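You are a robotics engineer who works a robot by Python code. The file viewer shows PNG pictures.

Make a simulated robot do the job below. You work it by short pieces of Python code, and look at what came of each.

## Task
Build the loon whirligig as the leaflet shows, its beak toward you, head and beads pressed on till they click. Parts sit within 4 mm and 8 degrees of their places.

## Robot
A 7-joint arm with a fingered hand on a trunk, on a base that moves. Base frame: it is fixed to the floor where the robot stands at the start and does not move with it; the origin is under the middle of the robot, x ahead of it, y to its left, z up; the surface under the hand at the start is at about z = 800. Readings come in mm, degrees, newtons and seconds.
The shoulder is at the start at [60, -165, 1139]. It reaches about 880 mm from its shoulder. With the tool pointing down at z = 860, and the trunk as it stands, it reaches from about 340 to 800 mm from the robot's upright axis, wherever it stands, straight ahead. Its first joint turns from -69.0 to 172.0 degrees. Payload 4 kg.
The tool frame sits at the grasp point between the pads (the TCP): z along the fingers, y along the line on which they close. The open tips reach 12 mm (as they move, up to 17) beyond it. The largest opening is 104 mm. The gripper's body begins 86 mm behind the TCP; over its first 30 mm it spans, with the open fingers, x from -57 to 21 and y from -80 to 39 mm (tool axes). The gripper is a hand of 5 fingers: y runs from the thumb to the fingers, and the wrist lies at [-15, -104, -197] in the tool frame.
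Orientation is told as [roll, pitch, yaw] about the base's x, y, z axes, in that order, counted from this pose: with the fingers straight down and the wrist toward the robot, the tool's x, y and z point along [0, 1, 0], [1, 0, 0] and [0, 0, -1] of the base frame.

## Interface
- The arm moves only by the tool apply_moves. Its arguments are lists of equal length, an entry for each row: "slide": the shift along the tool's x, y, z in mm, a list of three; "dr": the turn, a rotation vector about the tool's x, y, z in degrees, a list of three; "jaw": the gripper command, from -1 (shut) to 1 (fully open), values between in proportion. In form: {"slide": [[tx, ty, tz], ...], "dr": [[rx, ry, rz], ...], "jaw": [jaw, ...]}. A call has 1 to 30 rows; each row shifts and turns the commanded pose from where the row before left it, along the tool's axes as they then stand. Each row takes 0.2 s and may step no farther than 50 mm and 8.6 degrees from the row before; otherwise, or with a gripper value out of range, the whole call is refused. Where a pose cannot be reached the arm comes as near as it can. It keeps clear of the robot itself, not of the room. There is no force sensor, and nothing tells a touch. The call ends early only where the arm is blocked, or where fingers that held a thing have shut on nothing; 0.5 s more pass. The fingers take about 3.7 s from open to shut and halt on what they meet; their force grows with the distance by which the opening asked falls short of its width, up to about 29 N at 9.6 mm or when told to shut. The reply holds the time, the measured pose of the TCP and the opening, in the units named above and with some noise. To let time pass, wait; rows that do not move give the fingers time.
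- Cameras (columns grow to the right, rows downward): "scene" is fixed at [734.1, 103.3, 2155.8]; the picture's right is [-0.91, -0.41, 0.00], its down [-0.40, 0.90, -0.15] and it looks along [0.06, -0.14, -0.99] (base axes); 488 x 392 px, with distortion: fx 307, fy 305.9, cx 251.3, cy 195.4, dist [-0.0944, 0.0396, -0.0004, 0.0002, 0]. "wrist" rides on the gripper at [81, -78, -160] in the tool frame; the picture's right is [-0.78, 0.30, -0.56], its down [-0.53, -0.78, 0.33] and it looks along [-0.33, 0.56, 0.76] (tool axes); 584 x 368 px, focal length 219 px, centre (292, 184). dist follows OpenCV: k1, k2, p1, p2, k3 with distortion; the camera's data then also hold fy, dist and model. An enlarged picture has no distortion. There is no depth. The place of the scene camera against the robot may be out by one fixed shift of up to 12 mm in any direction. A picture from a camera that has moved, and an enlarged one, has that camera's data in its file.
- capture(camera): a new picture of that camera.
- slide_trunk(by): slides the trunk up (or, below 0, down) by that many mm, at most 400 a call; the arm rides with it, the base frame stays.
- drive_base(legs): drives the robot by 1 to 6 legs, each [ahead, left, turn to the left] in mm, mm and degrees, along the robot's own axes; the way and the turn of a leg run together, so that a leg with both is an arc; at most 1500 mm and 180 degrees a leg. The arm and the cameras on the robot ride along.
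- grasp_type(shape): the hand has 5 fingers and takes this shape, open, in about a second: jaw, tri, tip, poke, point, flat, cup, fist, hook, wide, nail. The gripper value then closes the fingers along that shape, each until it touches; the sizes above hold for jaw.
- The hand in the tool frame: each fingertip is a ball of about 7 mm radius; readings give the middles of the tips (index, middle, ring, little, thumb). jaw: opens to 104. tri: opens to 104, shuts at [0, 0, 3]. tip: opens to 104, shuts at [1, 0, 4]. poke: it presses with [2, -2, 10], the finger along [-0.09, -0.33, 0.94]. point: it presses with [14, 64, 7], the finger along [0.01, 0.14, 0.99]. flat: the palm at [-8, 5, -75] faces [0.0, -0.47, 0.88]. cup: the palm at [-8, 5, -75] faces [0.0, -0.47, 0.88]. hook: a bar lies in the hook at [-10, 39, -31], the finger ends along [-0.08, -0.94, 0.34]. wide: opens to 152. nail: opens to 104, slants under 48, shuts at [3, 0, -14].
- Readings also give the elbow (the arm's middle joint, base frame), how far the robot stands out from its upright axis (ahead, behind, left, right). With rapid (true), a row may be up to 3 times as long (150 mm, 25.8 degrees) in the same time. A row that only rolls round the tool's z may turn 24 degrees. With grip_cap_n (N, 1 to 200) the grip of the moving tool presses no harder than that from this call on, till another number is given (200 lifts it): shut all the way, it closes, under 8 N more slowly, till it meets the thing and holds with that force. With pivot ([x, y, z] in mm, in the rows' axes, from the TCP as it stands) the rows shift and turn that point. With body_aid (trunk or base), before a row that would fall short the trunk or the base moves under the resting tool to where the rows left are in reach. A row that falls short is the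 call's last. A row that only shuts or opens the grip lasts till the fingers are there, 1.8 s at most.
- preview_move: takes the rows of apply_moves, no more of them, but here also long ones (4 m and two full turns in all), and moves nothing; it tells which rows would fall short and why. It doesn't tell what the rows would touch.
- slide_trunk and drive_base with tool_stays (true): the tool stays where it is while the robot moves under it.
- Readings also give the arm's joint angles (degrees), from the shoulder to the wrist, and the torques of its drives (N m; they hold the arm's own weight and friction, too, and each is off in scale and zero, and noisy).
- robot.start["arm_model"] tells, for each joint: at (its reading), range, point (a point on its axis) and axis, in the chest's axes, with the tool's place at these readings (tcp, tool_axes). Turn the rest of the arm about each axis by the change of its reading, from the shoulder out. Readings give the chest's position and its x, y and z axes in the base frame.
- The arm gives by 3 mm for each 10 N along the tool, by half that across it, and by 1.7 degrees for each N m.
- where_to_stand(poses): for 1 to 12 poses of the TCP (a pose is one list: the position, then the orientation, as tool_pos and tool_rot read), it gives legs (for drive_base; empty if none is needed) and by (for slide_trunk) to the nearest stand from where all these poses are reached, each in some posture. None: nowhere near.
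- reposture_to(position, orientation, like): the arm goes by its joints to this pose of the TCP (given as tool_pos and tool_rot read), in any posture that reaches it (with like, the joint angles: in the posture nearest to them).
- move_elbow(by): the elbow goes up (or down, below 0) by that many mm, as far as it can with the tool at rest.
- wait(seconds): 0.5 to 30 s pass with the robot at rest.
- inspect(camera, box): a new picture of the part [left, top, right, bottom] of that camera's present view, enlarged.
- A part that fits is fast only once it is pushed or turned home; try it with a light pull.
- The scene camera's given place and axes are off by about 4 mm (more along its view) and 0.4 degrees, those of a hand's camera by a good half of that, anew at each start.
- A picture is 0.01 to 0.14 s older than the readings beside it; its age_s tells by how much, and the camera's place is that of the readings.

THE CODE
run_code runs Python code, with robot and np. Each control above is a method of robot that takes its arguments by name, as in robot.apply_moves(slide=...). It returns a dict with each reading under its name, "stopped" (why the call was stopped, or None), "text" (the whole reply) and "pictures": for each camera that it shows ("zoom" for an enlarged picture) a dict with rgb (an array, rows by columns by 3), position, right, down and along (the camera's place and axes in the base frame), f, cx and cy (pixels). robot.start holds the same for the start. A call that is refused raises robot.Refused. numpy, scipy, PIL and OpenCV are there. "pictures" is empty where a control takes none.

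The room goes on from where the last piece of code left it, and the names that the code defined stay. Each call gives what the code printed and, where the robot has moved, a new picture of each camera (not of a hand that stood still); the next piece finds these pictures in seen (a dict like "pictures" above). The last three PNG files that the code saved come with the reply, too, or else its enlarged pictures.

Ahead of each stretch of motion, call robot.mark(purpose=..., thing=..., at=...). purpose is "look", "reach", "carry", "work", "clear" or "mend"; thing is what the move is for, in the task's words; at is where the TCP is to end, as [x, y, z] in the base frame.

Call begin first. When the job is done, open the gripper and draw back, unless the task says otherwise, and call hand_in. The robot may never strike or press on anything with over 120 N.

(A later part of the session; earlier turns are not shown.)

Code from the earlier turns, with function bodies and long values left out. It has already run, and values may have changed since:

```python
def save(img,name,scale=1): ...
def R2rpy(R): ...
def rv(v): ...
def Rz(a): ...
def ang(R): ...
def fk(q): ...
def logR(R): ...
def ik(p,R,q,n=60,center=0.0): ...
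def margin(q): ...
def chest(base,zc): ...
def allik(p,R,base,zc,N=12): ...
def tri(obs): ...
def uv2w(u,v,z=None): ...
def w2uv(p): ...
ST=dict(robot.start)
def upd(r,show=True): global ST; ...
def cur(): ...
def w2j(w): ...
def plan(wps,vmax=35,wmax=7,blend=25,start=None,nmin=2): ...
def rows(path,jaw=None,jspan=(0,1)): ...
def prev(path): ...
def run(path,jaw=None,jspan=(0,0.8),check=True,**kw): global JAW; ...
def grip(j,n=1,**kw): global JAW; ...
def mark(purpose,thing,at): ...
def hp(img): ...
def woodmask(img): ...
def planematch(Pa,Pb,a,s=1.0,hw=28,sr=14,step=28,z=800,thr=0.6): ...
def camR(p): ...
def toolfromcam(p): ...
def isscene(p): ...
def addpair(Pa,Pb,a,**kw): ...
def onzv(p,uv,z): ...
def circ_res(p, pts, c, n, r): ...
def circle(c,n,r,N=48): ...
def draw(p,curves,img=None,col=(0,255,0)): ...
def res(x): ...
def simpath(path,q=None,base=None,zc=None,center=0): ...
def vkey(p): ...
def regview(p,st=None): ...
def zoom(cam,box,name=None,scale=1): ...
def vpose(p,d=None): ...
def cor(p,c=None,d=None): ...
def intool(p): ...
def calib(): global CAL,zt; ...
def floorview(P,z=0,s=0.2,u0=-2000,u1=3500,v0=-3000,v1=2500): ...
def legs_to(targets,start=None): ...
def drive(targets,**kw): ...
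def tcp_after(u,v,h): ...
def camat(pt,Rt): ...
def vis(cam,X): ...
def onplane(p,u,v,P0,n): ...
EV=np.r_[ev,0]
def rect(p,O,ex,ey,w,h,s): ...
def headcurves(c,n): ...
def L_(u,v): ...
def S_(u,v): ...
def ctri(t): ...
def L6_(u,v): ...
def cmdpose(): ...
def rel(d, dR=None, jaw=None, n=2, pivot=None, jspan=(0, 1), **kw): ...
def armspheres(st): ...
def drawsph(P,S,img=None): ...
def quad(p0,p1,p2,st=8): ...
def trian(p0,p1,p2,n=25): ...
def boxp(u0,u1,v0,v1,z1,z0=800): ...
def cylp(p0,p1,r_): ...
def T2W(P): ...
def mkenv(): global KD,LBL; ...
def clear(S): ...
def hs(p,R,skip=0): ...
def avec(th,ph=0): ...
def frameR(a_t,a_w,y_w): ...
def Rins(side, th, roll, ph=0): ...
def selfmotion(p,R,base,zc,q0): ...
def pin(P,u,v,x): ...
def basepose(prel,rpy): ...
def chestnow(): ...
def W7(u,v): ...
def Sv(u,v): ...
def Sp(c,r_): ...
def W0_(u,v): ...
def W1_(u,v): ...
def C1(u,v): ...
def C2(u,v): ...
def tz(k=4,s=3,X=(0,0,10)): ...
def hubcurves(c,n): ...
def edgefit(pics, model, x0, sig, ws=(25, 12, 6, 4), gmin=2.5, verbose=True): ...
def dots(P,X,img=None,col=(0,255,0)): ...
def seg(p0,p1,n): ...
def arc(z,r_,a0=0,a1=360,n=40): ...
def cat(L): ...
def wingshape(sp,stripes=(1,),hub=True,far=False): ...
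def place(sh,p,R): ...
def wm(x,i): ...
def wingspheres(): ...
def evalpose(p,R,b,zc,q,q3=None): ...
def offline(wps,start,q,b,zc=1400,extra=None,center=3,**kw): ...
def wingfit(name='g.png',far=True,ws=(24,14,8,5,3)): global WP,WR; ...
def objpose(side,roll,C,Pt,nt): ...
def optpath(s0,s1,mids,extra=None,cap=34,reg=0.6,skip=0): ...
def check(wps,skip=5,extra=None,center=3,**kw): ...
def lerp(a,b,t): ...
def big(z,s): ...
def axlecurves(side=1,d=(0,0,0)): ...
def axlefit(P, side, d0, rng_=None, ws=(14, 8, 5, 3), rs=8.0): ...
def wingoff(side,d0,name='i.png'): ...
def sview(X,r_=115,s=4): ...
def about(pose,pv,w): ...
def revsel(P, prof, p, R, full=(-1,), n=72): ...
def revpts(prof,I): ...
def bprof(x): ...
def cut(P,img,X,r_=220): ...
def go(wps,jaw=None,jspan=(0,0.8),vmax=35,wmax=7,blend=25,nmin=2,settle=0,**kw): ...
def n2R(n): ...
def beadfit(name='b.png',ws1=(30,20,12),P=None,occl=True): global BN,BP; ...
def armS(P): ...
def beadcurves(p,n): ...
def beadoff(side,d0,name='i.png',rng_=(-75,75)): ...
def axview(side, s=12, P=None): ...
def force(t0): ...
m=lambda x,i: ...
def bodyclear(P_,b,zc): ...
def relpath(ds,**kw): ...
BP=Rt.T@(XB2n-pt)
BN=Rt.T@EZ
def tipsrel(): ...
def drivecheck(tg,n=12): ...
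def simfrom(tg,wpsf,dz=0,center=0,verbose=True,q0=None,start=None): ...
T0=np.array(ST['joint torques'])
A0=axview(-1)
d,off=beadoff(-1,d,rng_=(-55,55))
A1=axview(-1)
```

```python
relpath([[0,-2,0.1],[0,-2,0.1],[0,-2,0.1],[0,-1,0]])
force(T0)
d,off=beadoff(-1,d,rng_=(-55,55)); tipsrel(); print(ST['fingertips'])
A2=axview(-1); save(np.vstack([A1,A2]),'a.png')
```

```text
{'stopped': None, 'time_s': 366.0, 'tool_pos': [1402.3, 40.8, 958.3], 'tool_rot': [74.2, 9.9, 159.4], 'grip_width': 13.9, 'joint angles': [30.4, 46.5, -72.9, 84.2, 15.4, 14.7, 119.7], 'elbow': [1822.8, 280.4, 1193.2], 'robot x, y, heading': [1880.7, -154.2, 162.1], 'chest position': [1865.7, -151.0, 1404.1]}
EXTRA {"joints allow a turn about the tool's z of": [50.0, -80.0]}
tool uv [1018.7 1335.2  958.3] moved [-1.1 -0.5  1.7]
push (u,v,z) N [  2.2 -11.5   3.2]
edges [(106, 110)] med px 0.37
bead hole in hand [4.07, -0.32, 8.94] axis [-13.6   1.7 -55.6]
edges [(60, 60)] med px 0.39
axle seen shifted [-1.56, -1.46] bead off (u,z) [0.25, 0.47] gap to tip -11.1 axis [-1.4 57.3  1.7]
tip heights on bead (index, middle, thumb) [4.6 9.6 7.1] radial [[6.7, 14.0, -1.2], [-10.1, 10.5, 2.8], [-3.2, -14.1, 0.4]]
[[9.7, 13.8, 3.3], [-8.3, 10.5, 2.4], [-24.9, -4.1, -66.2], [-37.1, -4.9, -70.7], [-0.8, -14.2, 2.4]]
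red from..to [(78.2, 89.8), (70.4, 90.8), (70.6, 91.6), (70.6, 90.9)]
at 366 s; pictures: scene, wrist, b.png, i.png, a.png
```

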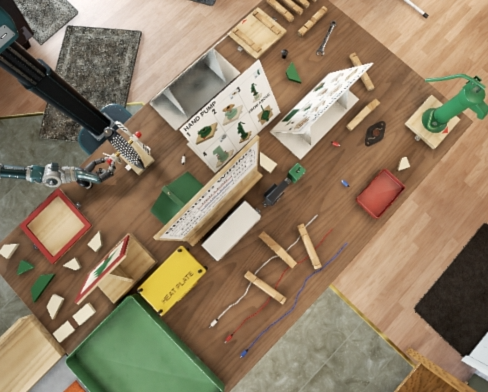

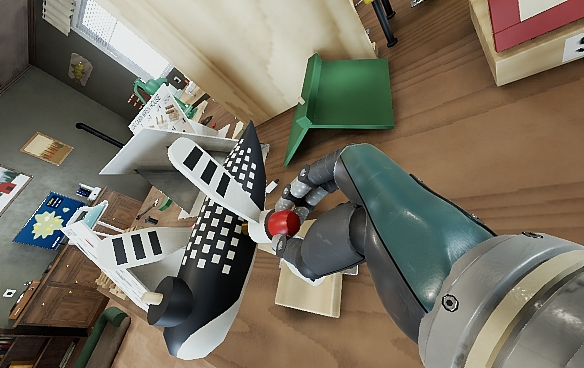

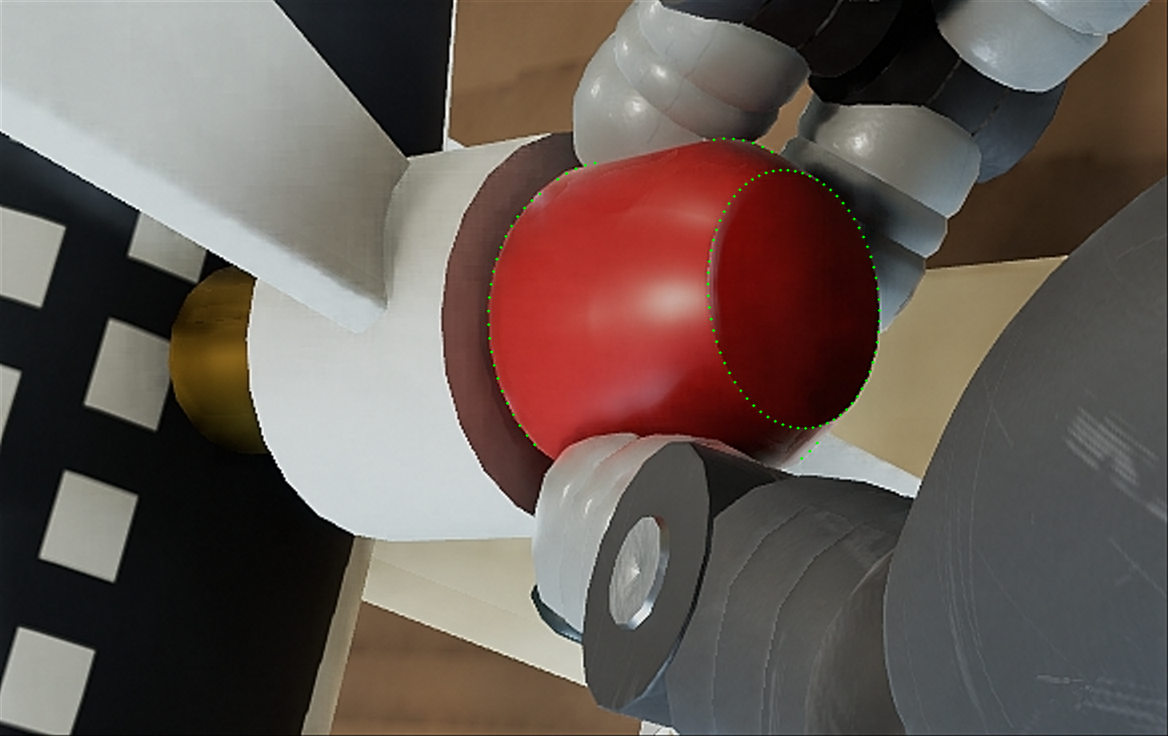

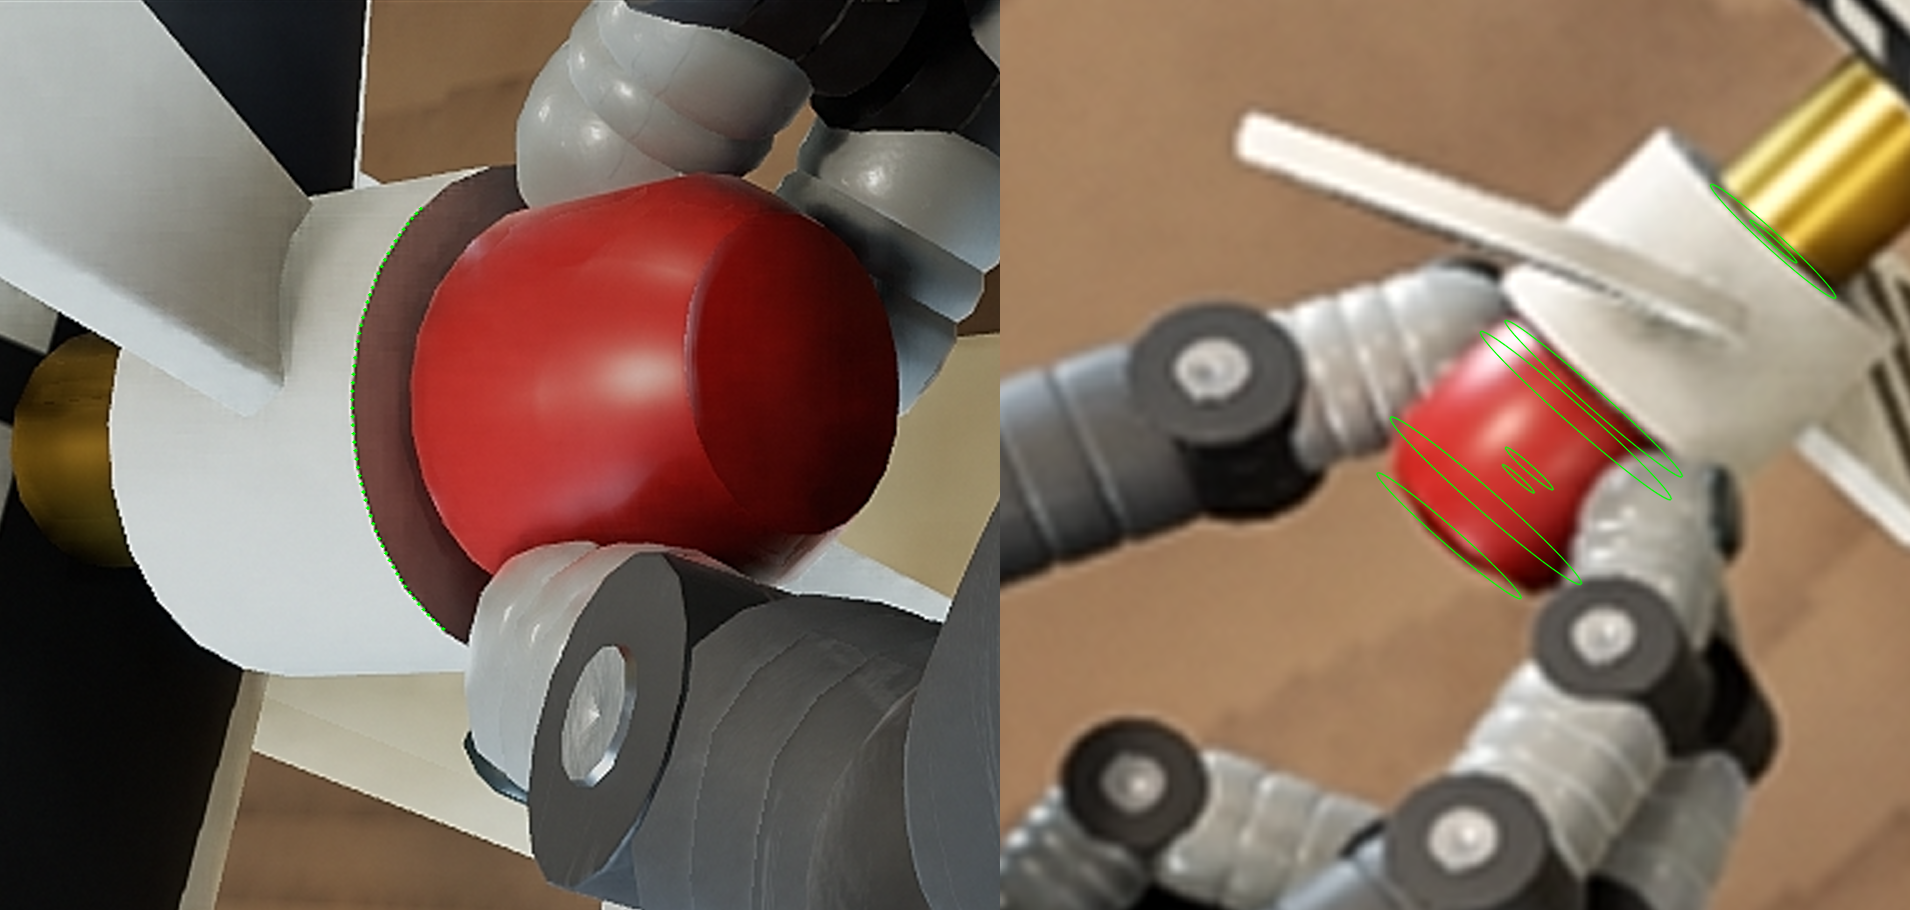

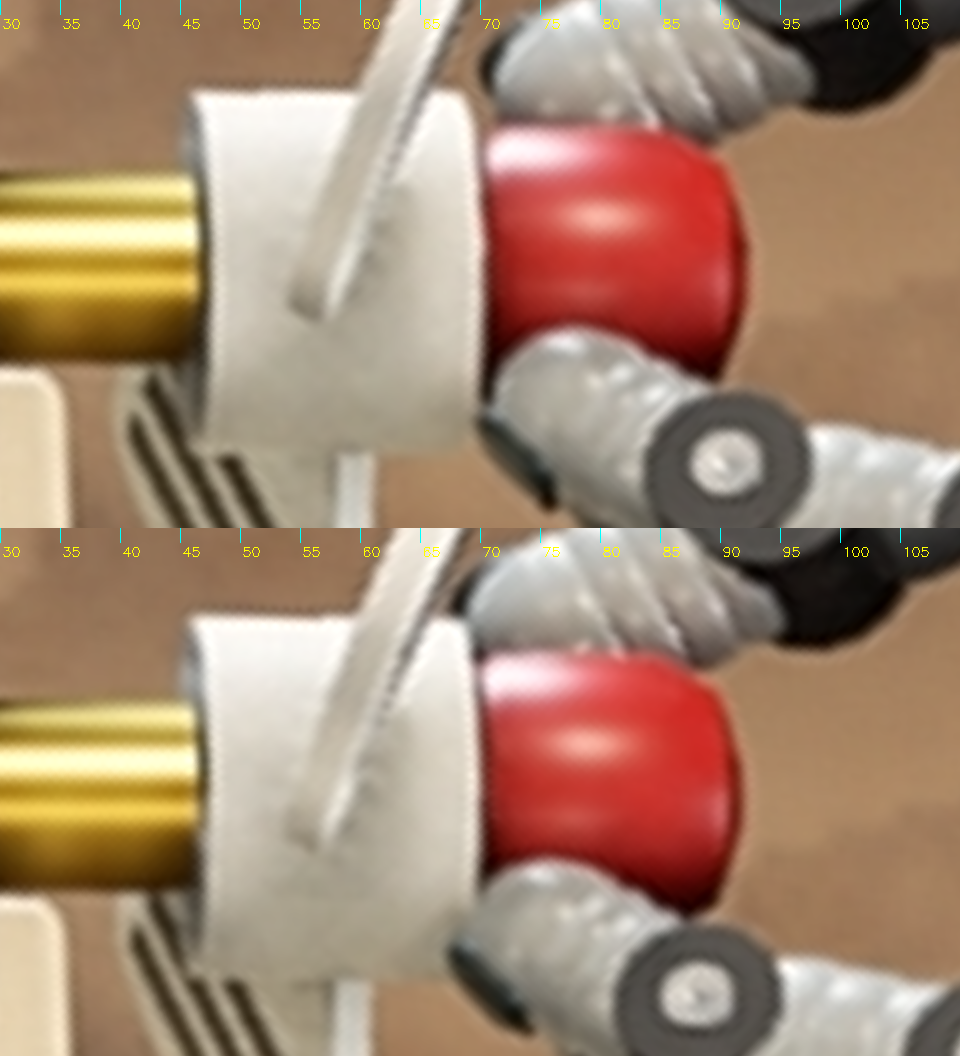

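```python
AL=axview(1); AR=axview(-1); save(np.vstack([AL,AR]),'a.png')
print(w2uv(cmdpose()[0]), w2uv(cur()[0]))
```

```text
red from..to [(70.6, 74.6), (70.6, 91.2), (69.4, 91.8), (70.5, 91.2)]
red from..to [(78.2, 89.8), (70.4, 90.8), (70.6, 91.7), (70.6, 90.9)]
[1019.4 1323.8  959.4] [1018.7 1335.2  958.3]
at 366 s; pictures: scene, wrist, a.png
```

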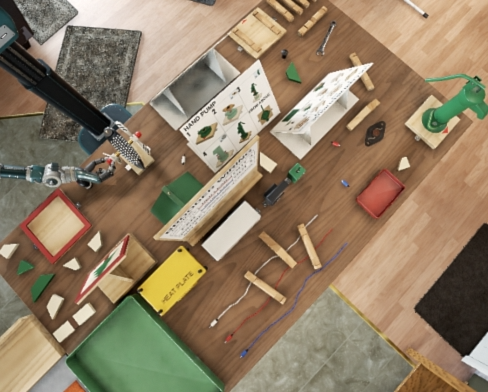

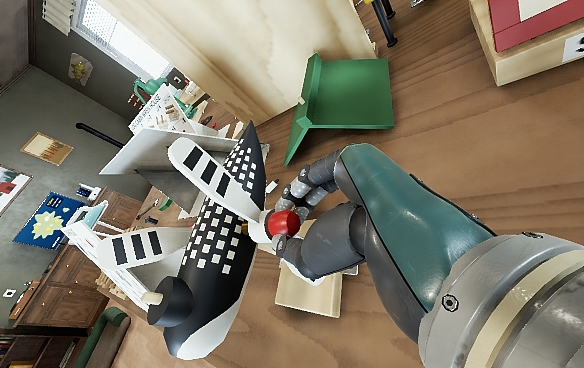

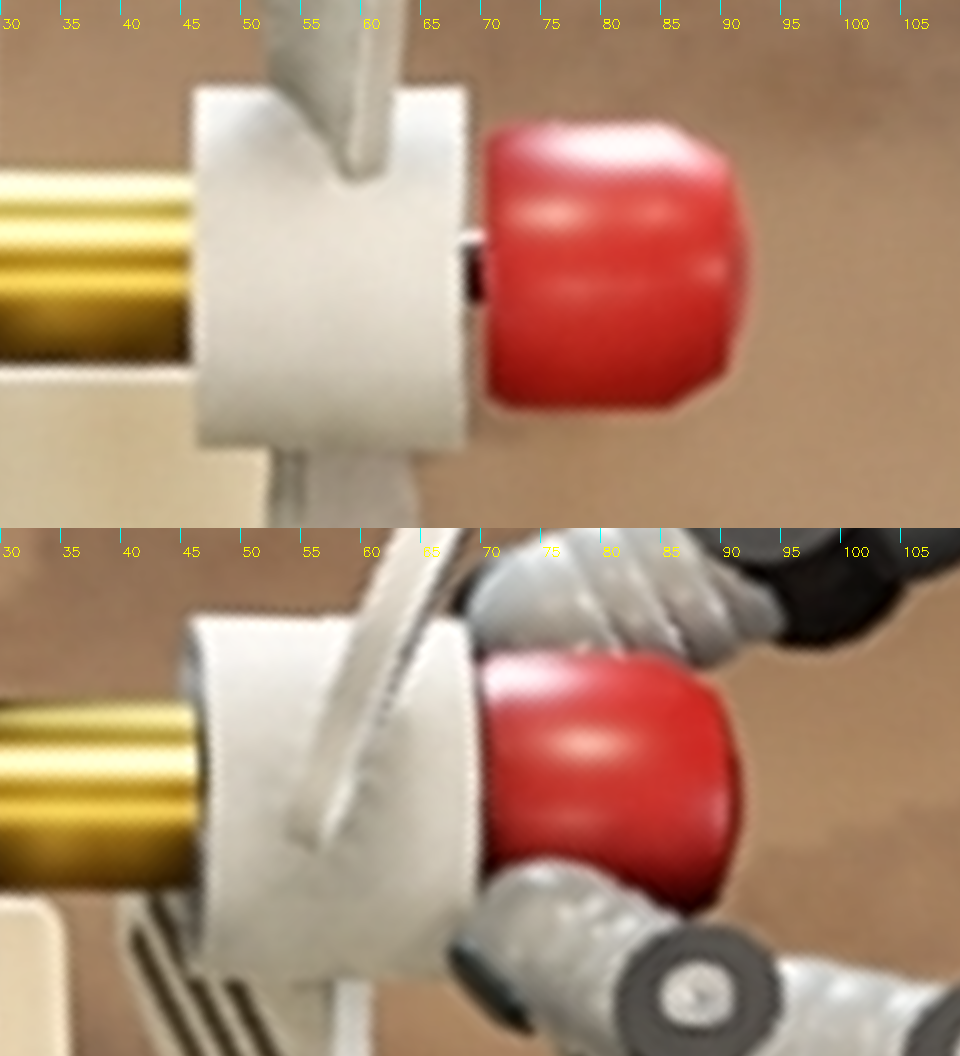

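```python
mark('work','right bead',uv2w(1019.4,1339.5,959.4))
relpath([[0,3,0],[0,4,0],[0,4,0],[0,3,0],[0,2,0]],grip_cap_n=18)
force(T0); print(w2uv(cmdpose()[0]))
beadfit(); tipsrel()
A3=axview(-1); save(np.vstack([AR,A3]),'a.png')
```

```text
{'stopped': None, 'time_s': 367.2, 'tool_pos': [1401.8, 40.5, 958.8], 'tool_rot': [74.5, 9.9, 159.8], 'grip_width': 14.5, 'joint angles': [30.5, 47.5, -73.4, 83.9, 15.6, 16.6, 120.0], 'elbow': [1822.4, 284.1, 1195.9], 'robot x, y, heading': [1880.0, -157.4, 162.1], 'chest position': [1860.5, -159.0, 1402.9]}
EXTRA {"joints allow a turn about the tool's z of": [50.0, -70.0]}
tool uv [1018.3 1334.7  958.8] moved [-0.4 -0.5  0.5]
push (u,v,z) N [2.4 3.7 5.4]
[1019.5 1339.6  959.4]
edges [(112, 113)] med px 0.45
bead hole in hand [4.16, 0.65, 10.57] axis [-13.3   1.2 -55.7]
tip heights on bead (index, middle, thumb) [ 6.2 10.6  8.6] radial [[5.3, 15.0, -0.9], [-10.8, 11.0, 2.8], [-2.7, -15.9, 0.3]]
red from..to [(78.2, 89.8), (70.4, 90.8), (70.6, 91.6), (70.5, 91.0)]
at 367 s; pictures: scene, wrist, b.png, a.png
```

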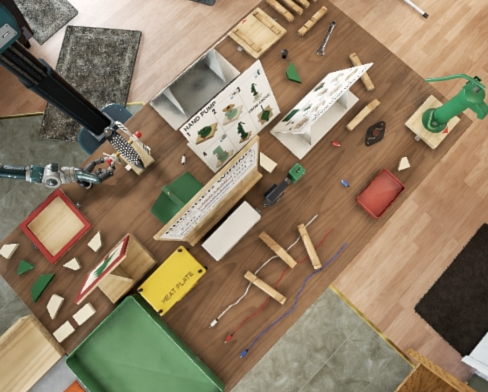

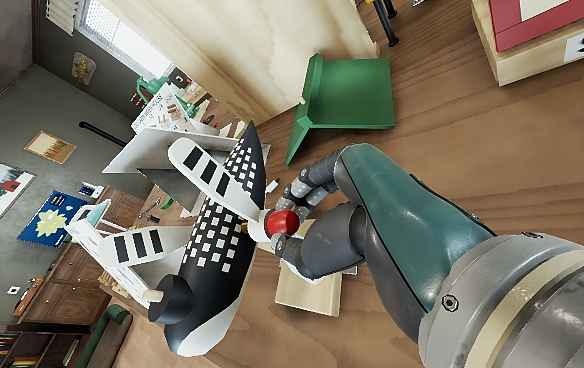

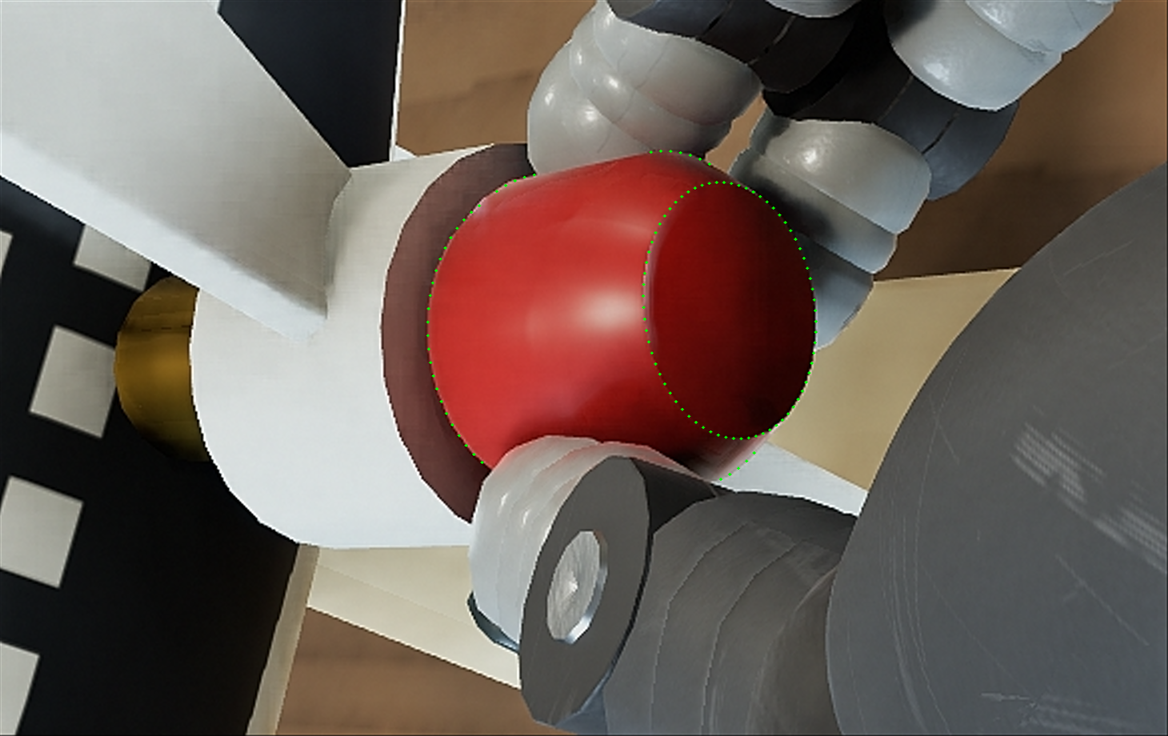

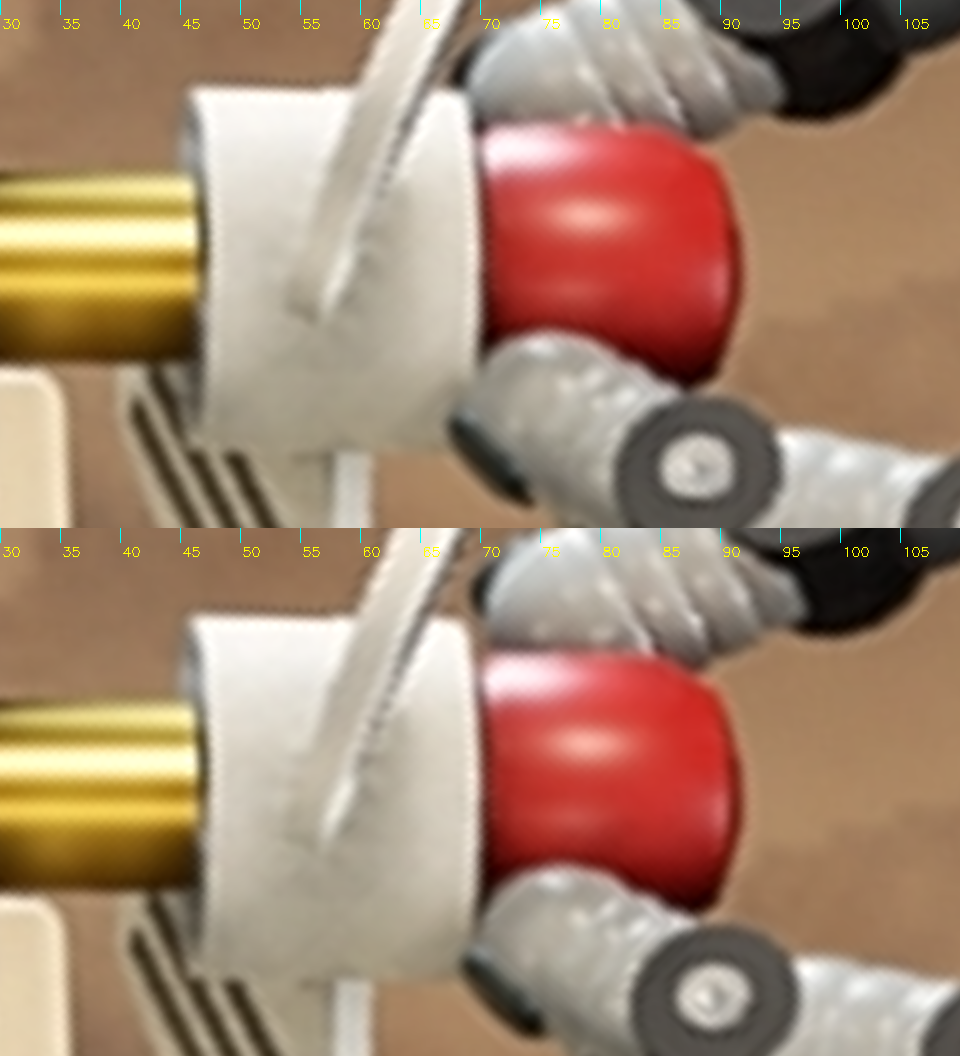

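```python
relpath([[0,1.5,0],[0,1.5,0]])
force(T0); print(w2uv(cmdpose()[0]))
beadfit(); tipsrel()
A4=axview(-1); save(np.vstack([A3,A4]),'a.png')
```

```text
{'stopped': None, 'time_s': 368.1, 'tool_pos': [1405.7, 48.0, 958.0], 'tool_rot': [74.5, 9.9, 159.8], 'grip_width': 14.9, 'joint angles': [30.9, 47.9, -73.9, 83.5, 15.5, 17.3, 120.4], 'elbow': [1827.0, 286.0, 1199.6], 'robot x, y, heading': [1882.8, -154.8, 162.2], 'chest position': [1862.4, -154.8, 1404.5]}
EXTRA {"joints allow a turn about the tool's z of": [50.0, -70.0]}
tool uv [1019.4 1343.1  958. ] moved [ 1.1  8.4 -0.8]
push (u,v,z) N [-2.7 -1.2  0.5]
[1019.4 1342.5  959.3]
edges [(111, 114)] med px 0.43
bead hole in hand [3.91, 0.48, 10.6] axis [ -7.1   3.3 -56.8]
tip heights on bead (index, middle, thumb) [7.1 9.7 7.9] radial [[5.0, 14.9, 0.3], [-10.7, 11.3, 2.0], [-2.1, -16.0, -0.7]]
red from..to [(87.2, 98.1), (77.9, 99.1), (77.4, 99.8), (77.8, 99.2)]
at 368 s; pictures: scene, wrist, b.png, a.png
```

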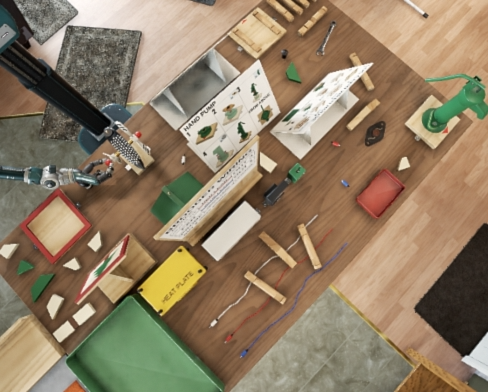

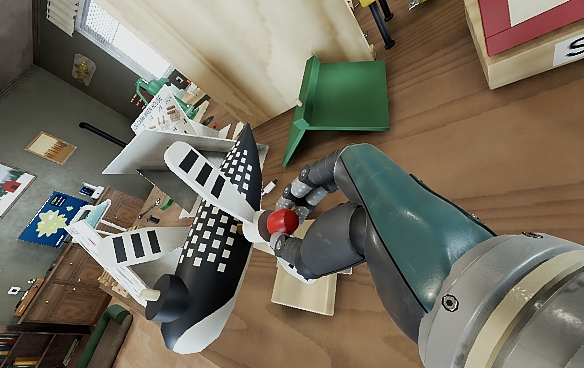

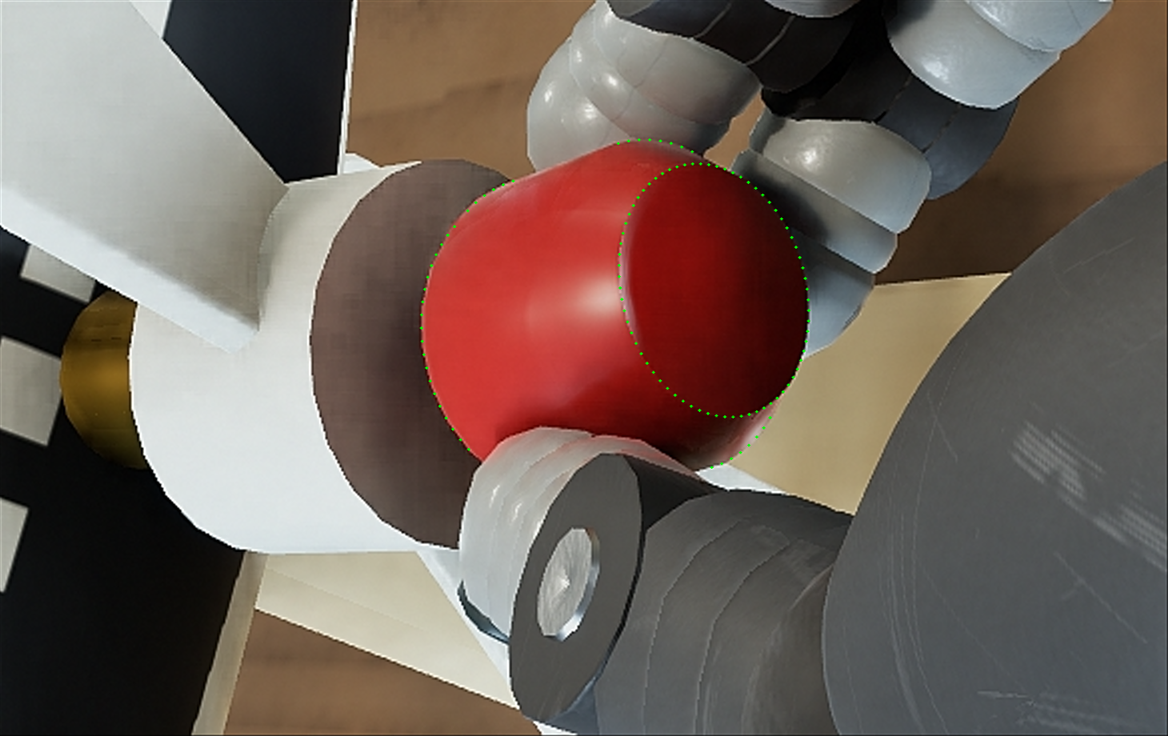

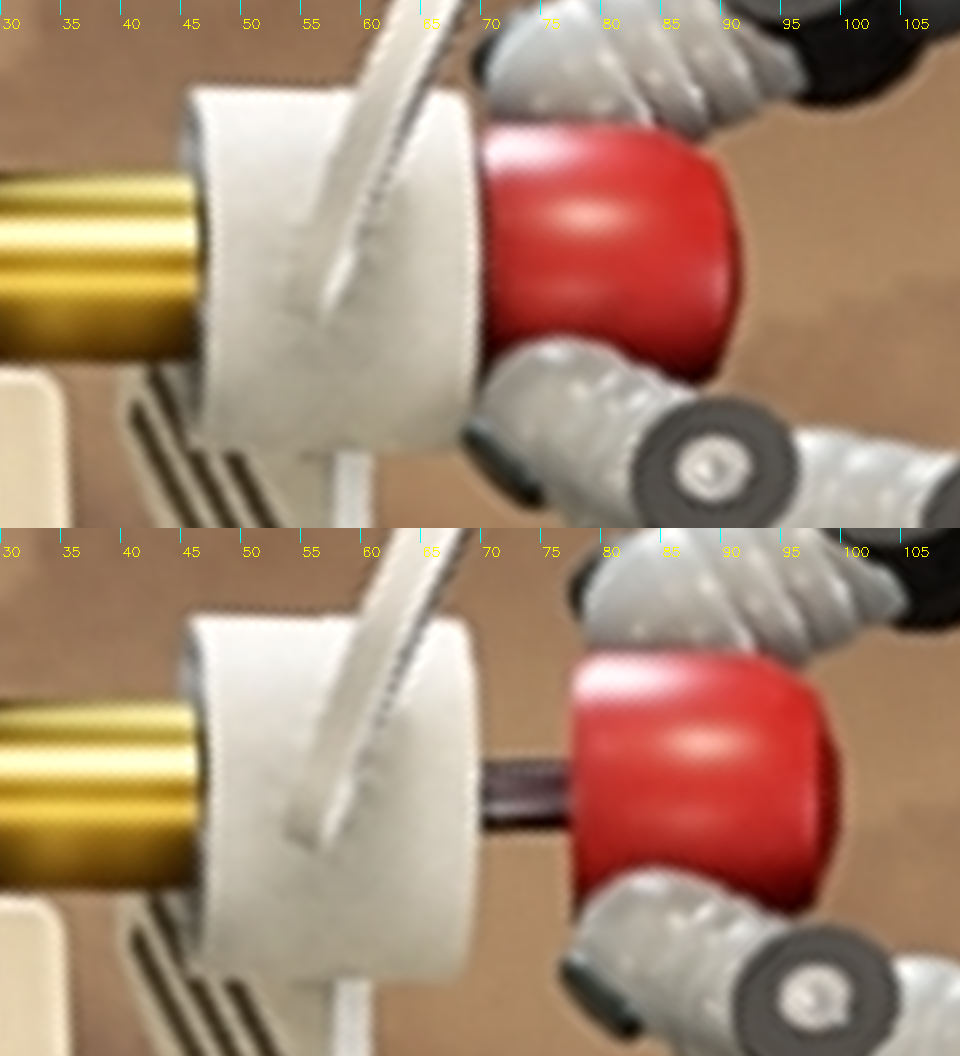

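```python
p,R=cur(); nW=Rz(20)@R@BN; w=np.cross(nW,[0,1,0])*57.3; print(nW*57.3,w)
mark('mend','right bead',uv2w(1019.4,1361,958))
# first straight off the axle, then turn about the bead's mouth
path=[(p,R)]
for dv,s in ((0,0),(3,0),(7,0.1),(12,0.45),(16,0.75),(18,0.85)):
    R2=rv(Rz(-20)@w*s)@R; path.append((p+EV*dv+R@BP-R2@BP,R2))
run(path,grip_cap_n=7.5)
d,off=beadoff(-1,[-1,-1]); tipsrel(); force(T0)
save(axview(-1),'a.png')
```

```text
[-4.5 56.6  7.6] [-7.6  0.  -4.5]
{'stopped': None, 'time_s': 369.8, 'tool_pos': [1411.6, 63.6, 956.4], 'tool_rot': [81.2, 10.5, 157.0], 'grip_width': 18.2, 'joint angles': [24.7, 47.0, -68.0, 80.4, 19.8, 23.8, 118.1], 'elbow': [1842.6, 274.4, 1184.5], 'robot x, y, heading': [1882.8, -155.1, 162.2], 'chest position': [1862.8, -155.6, 1403.0]}
EXTRA {"joints allow a turn about the tool's z of": [50.0, -70.0]}
edges [(109, 115)] med px 0.44
bead hole in hand [4.83, -0.31, 10.13] axis [-12.4   2.8 -55.9]
edges [(60, 60)] med px 0.51
axle seen shifted [-1.65, -2.19] bead off (u,z) [1.12, 1.33] gap to tip 13.8 axis [ 0.8 57.1 -4.2]
tip heights on bead (index, middle, thumb) [ 7.3 10.6  8.6] radial [[5.4, 15.0, -0.4], [-10.6, 13.2, 3.0], [-2.4, -17.1, -0.3]]
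push (u,v,z) N [ 0.1 -1.2 -1.6]
red from..to [(93.9, 109.9), (93.4, 109.9), (93.2, 109.9), (93.4, 109.9)]
at 370 s; pictures: scene, wrist, b.png, i.png, a.png
```

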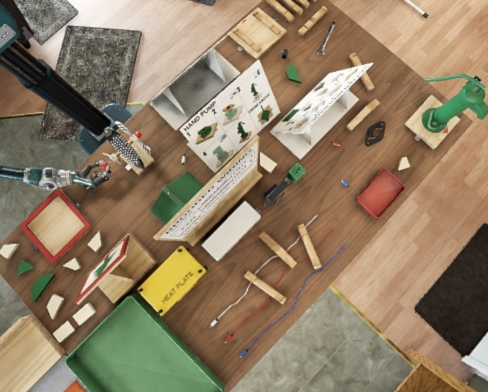

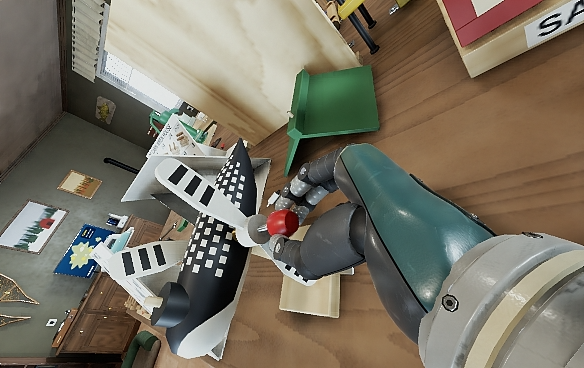

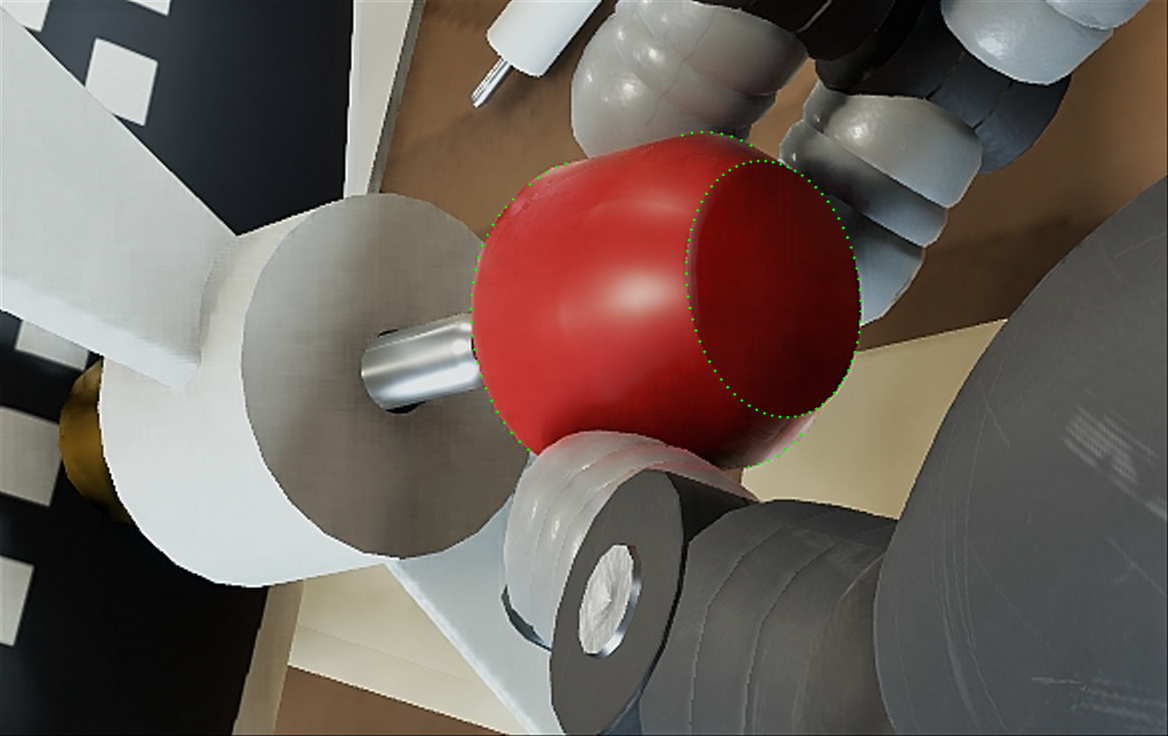

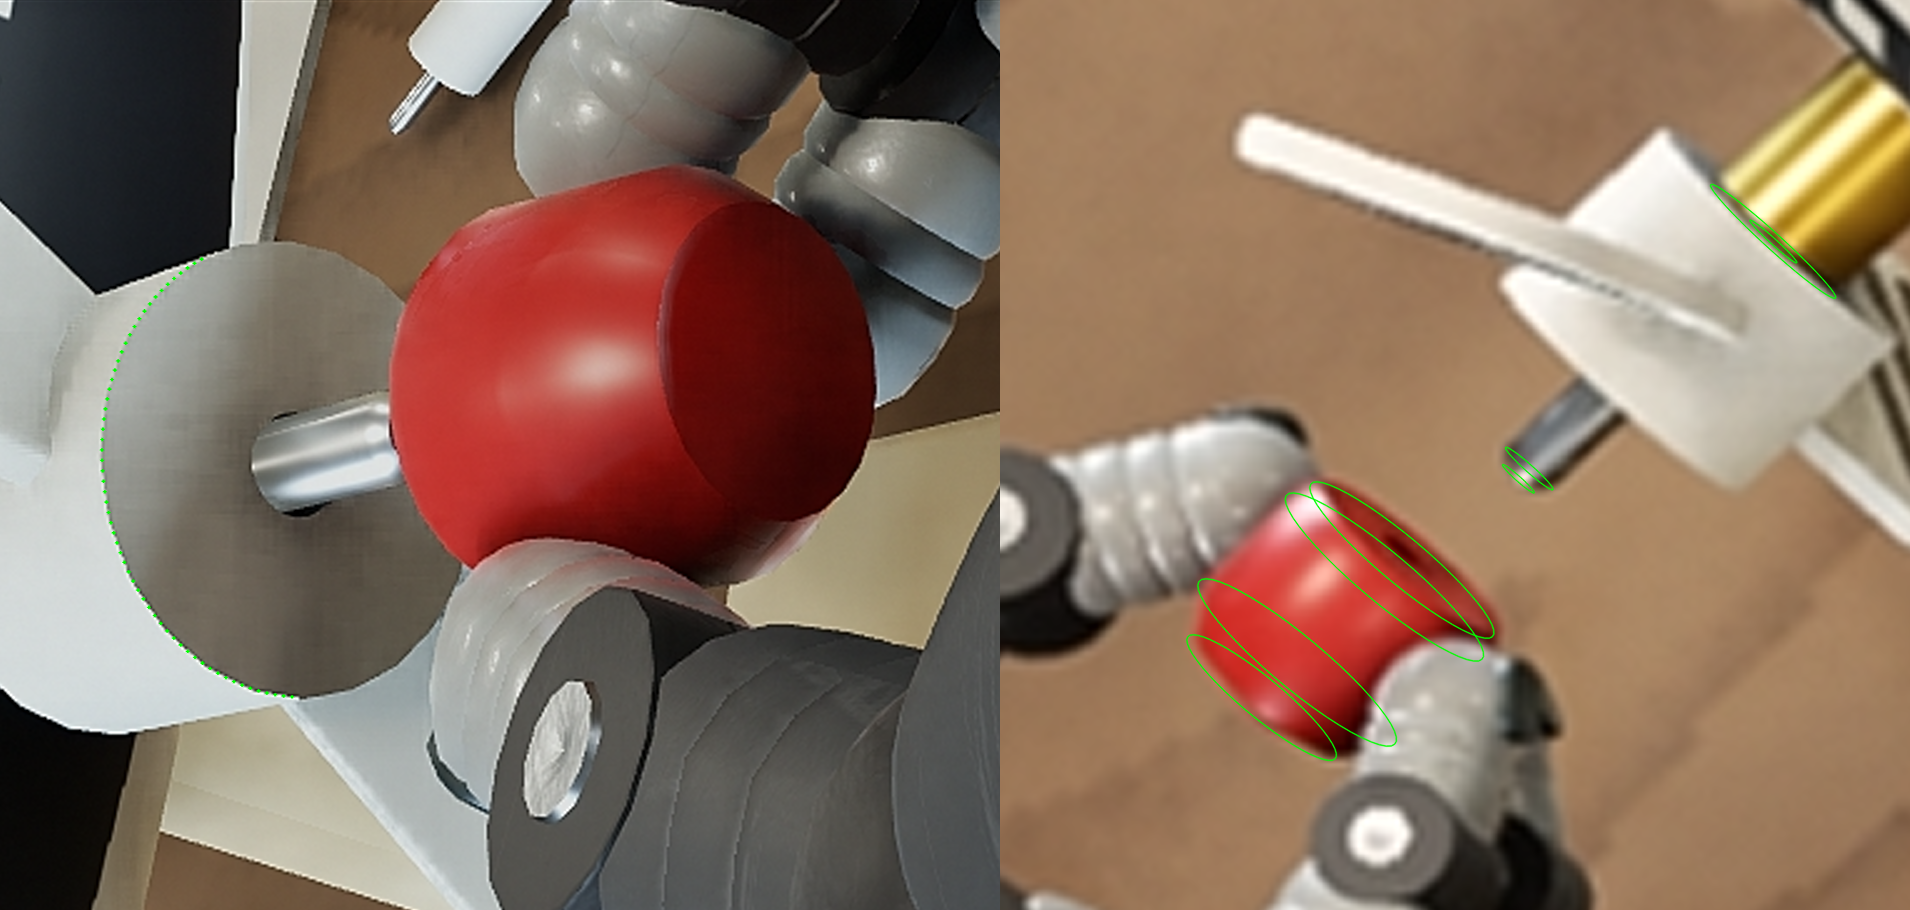

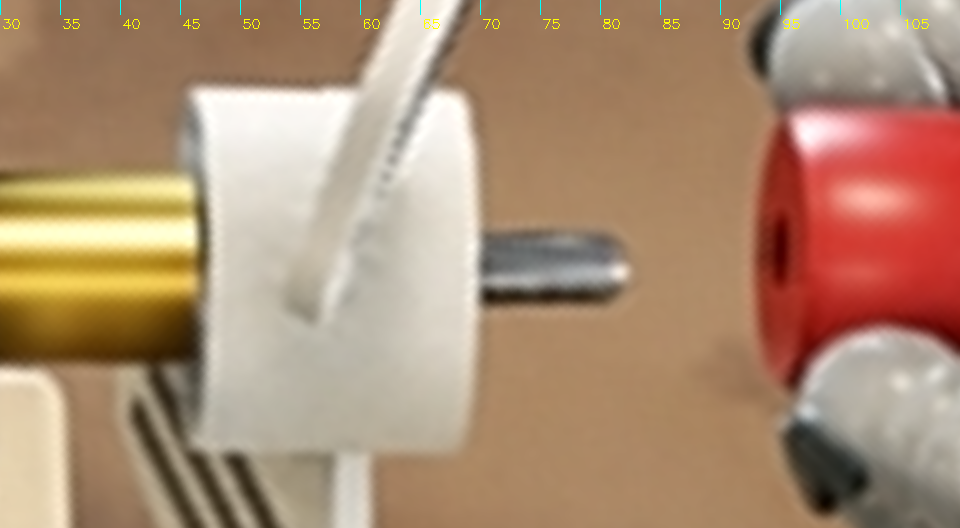

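```python
mark('mend','right bead',uv2w(1018.6,1348.5,956.5))
rel([-1.0,-11.3,-1.4],dR=[4.0,0,0.8],pivot=BP,n=4)
d,off=beadoff(-1,d); tipsrel(); force(T0); T1=np.array(ST['joint torques'])
save(axview(-1),'a.png'); print(w2uv(cmdpose()[0]))
```

```text
{'stopped': None, 'time_s': 371.1, 'tool_pos': [1408.0, 54.6, 958.7], 'tool_rot': [77.2, 10.3, 157.5], 'grip_width': 15.8, 'joint angles': [26.7, 47.3, -69.4, 82.9, 18.3, 18.5, 117.9], 'elbow': [1837.9, 277.5, 1187.5], 'robot x, y, heading': [1882.8, -155.1, 162.2], 'chest position': [1862.6, -155.7, 1403.0]}
EXTRA {"joints allow a turn about the tool's z of": [50.0, -70.0]}
tool uv [1019.3 1350.1  958.7] moved [-0.3 -9.7  2.3] turned [3.9 0.  1.2]
edges [(114, 115)] med px 0.41
bead hole in hand [4.82, -0.12, 10.68] axis [-13.3   3.6 -55.6]
edges [(60, 60)] med px 0.5
axle seen shifted [-0.18, -1.08] bead off (u,z) [-0.77, 0.54] gap to tip 2.6 axis [-0.8 57.3 -1.3]
tip heights on bead (index, middle, thumb) [6.1 9.4 7.3] radial [[5.8, 15.8, -0.4], [-9.9, 11.9, 3.1], [-2.2, -17.6, -0.6]]
push (u,v,z) N [2.1 0.3 0.5]
red from..to [(83.6, 102.9), (82.9, 104.8), (82.9, 105.8), (82.9, 105.2)]
[1018.9 1349.2  957.2]
at 371 s; pictures: scene, wrist, b.png, i.png, a.png
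```

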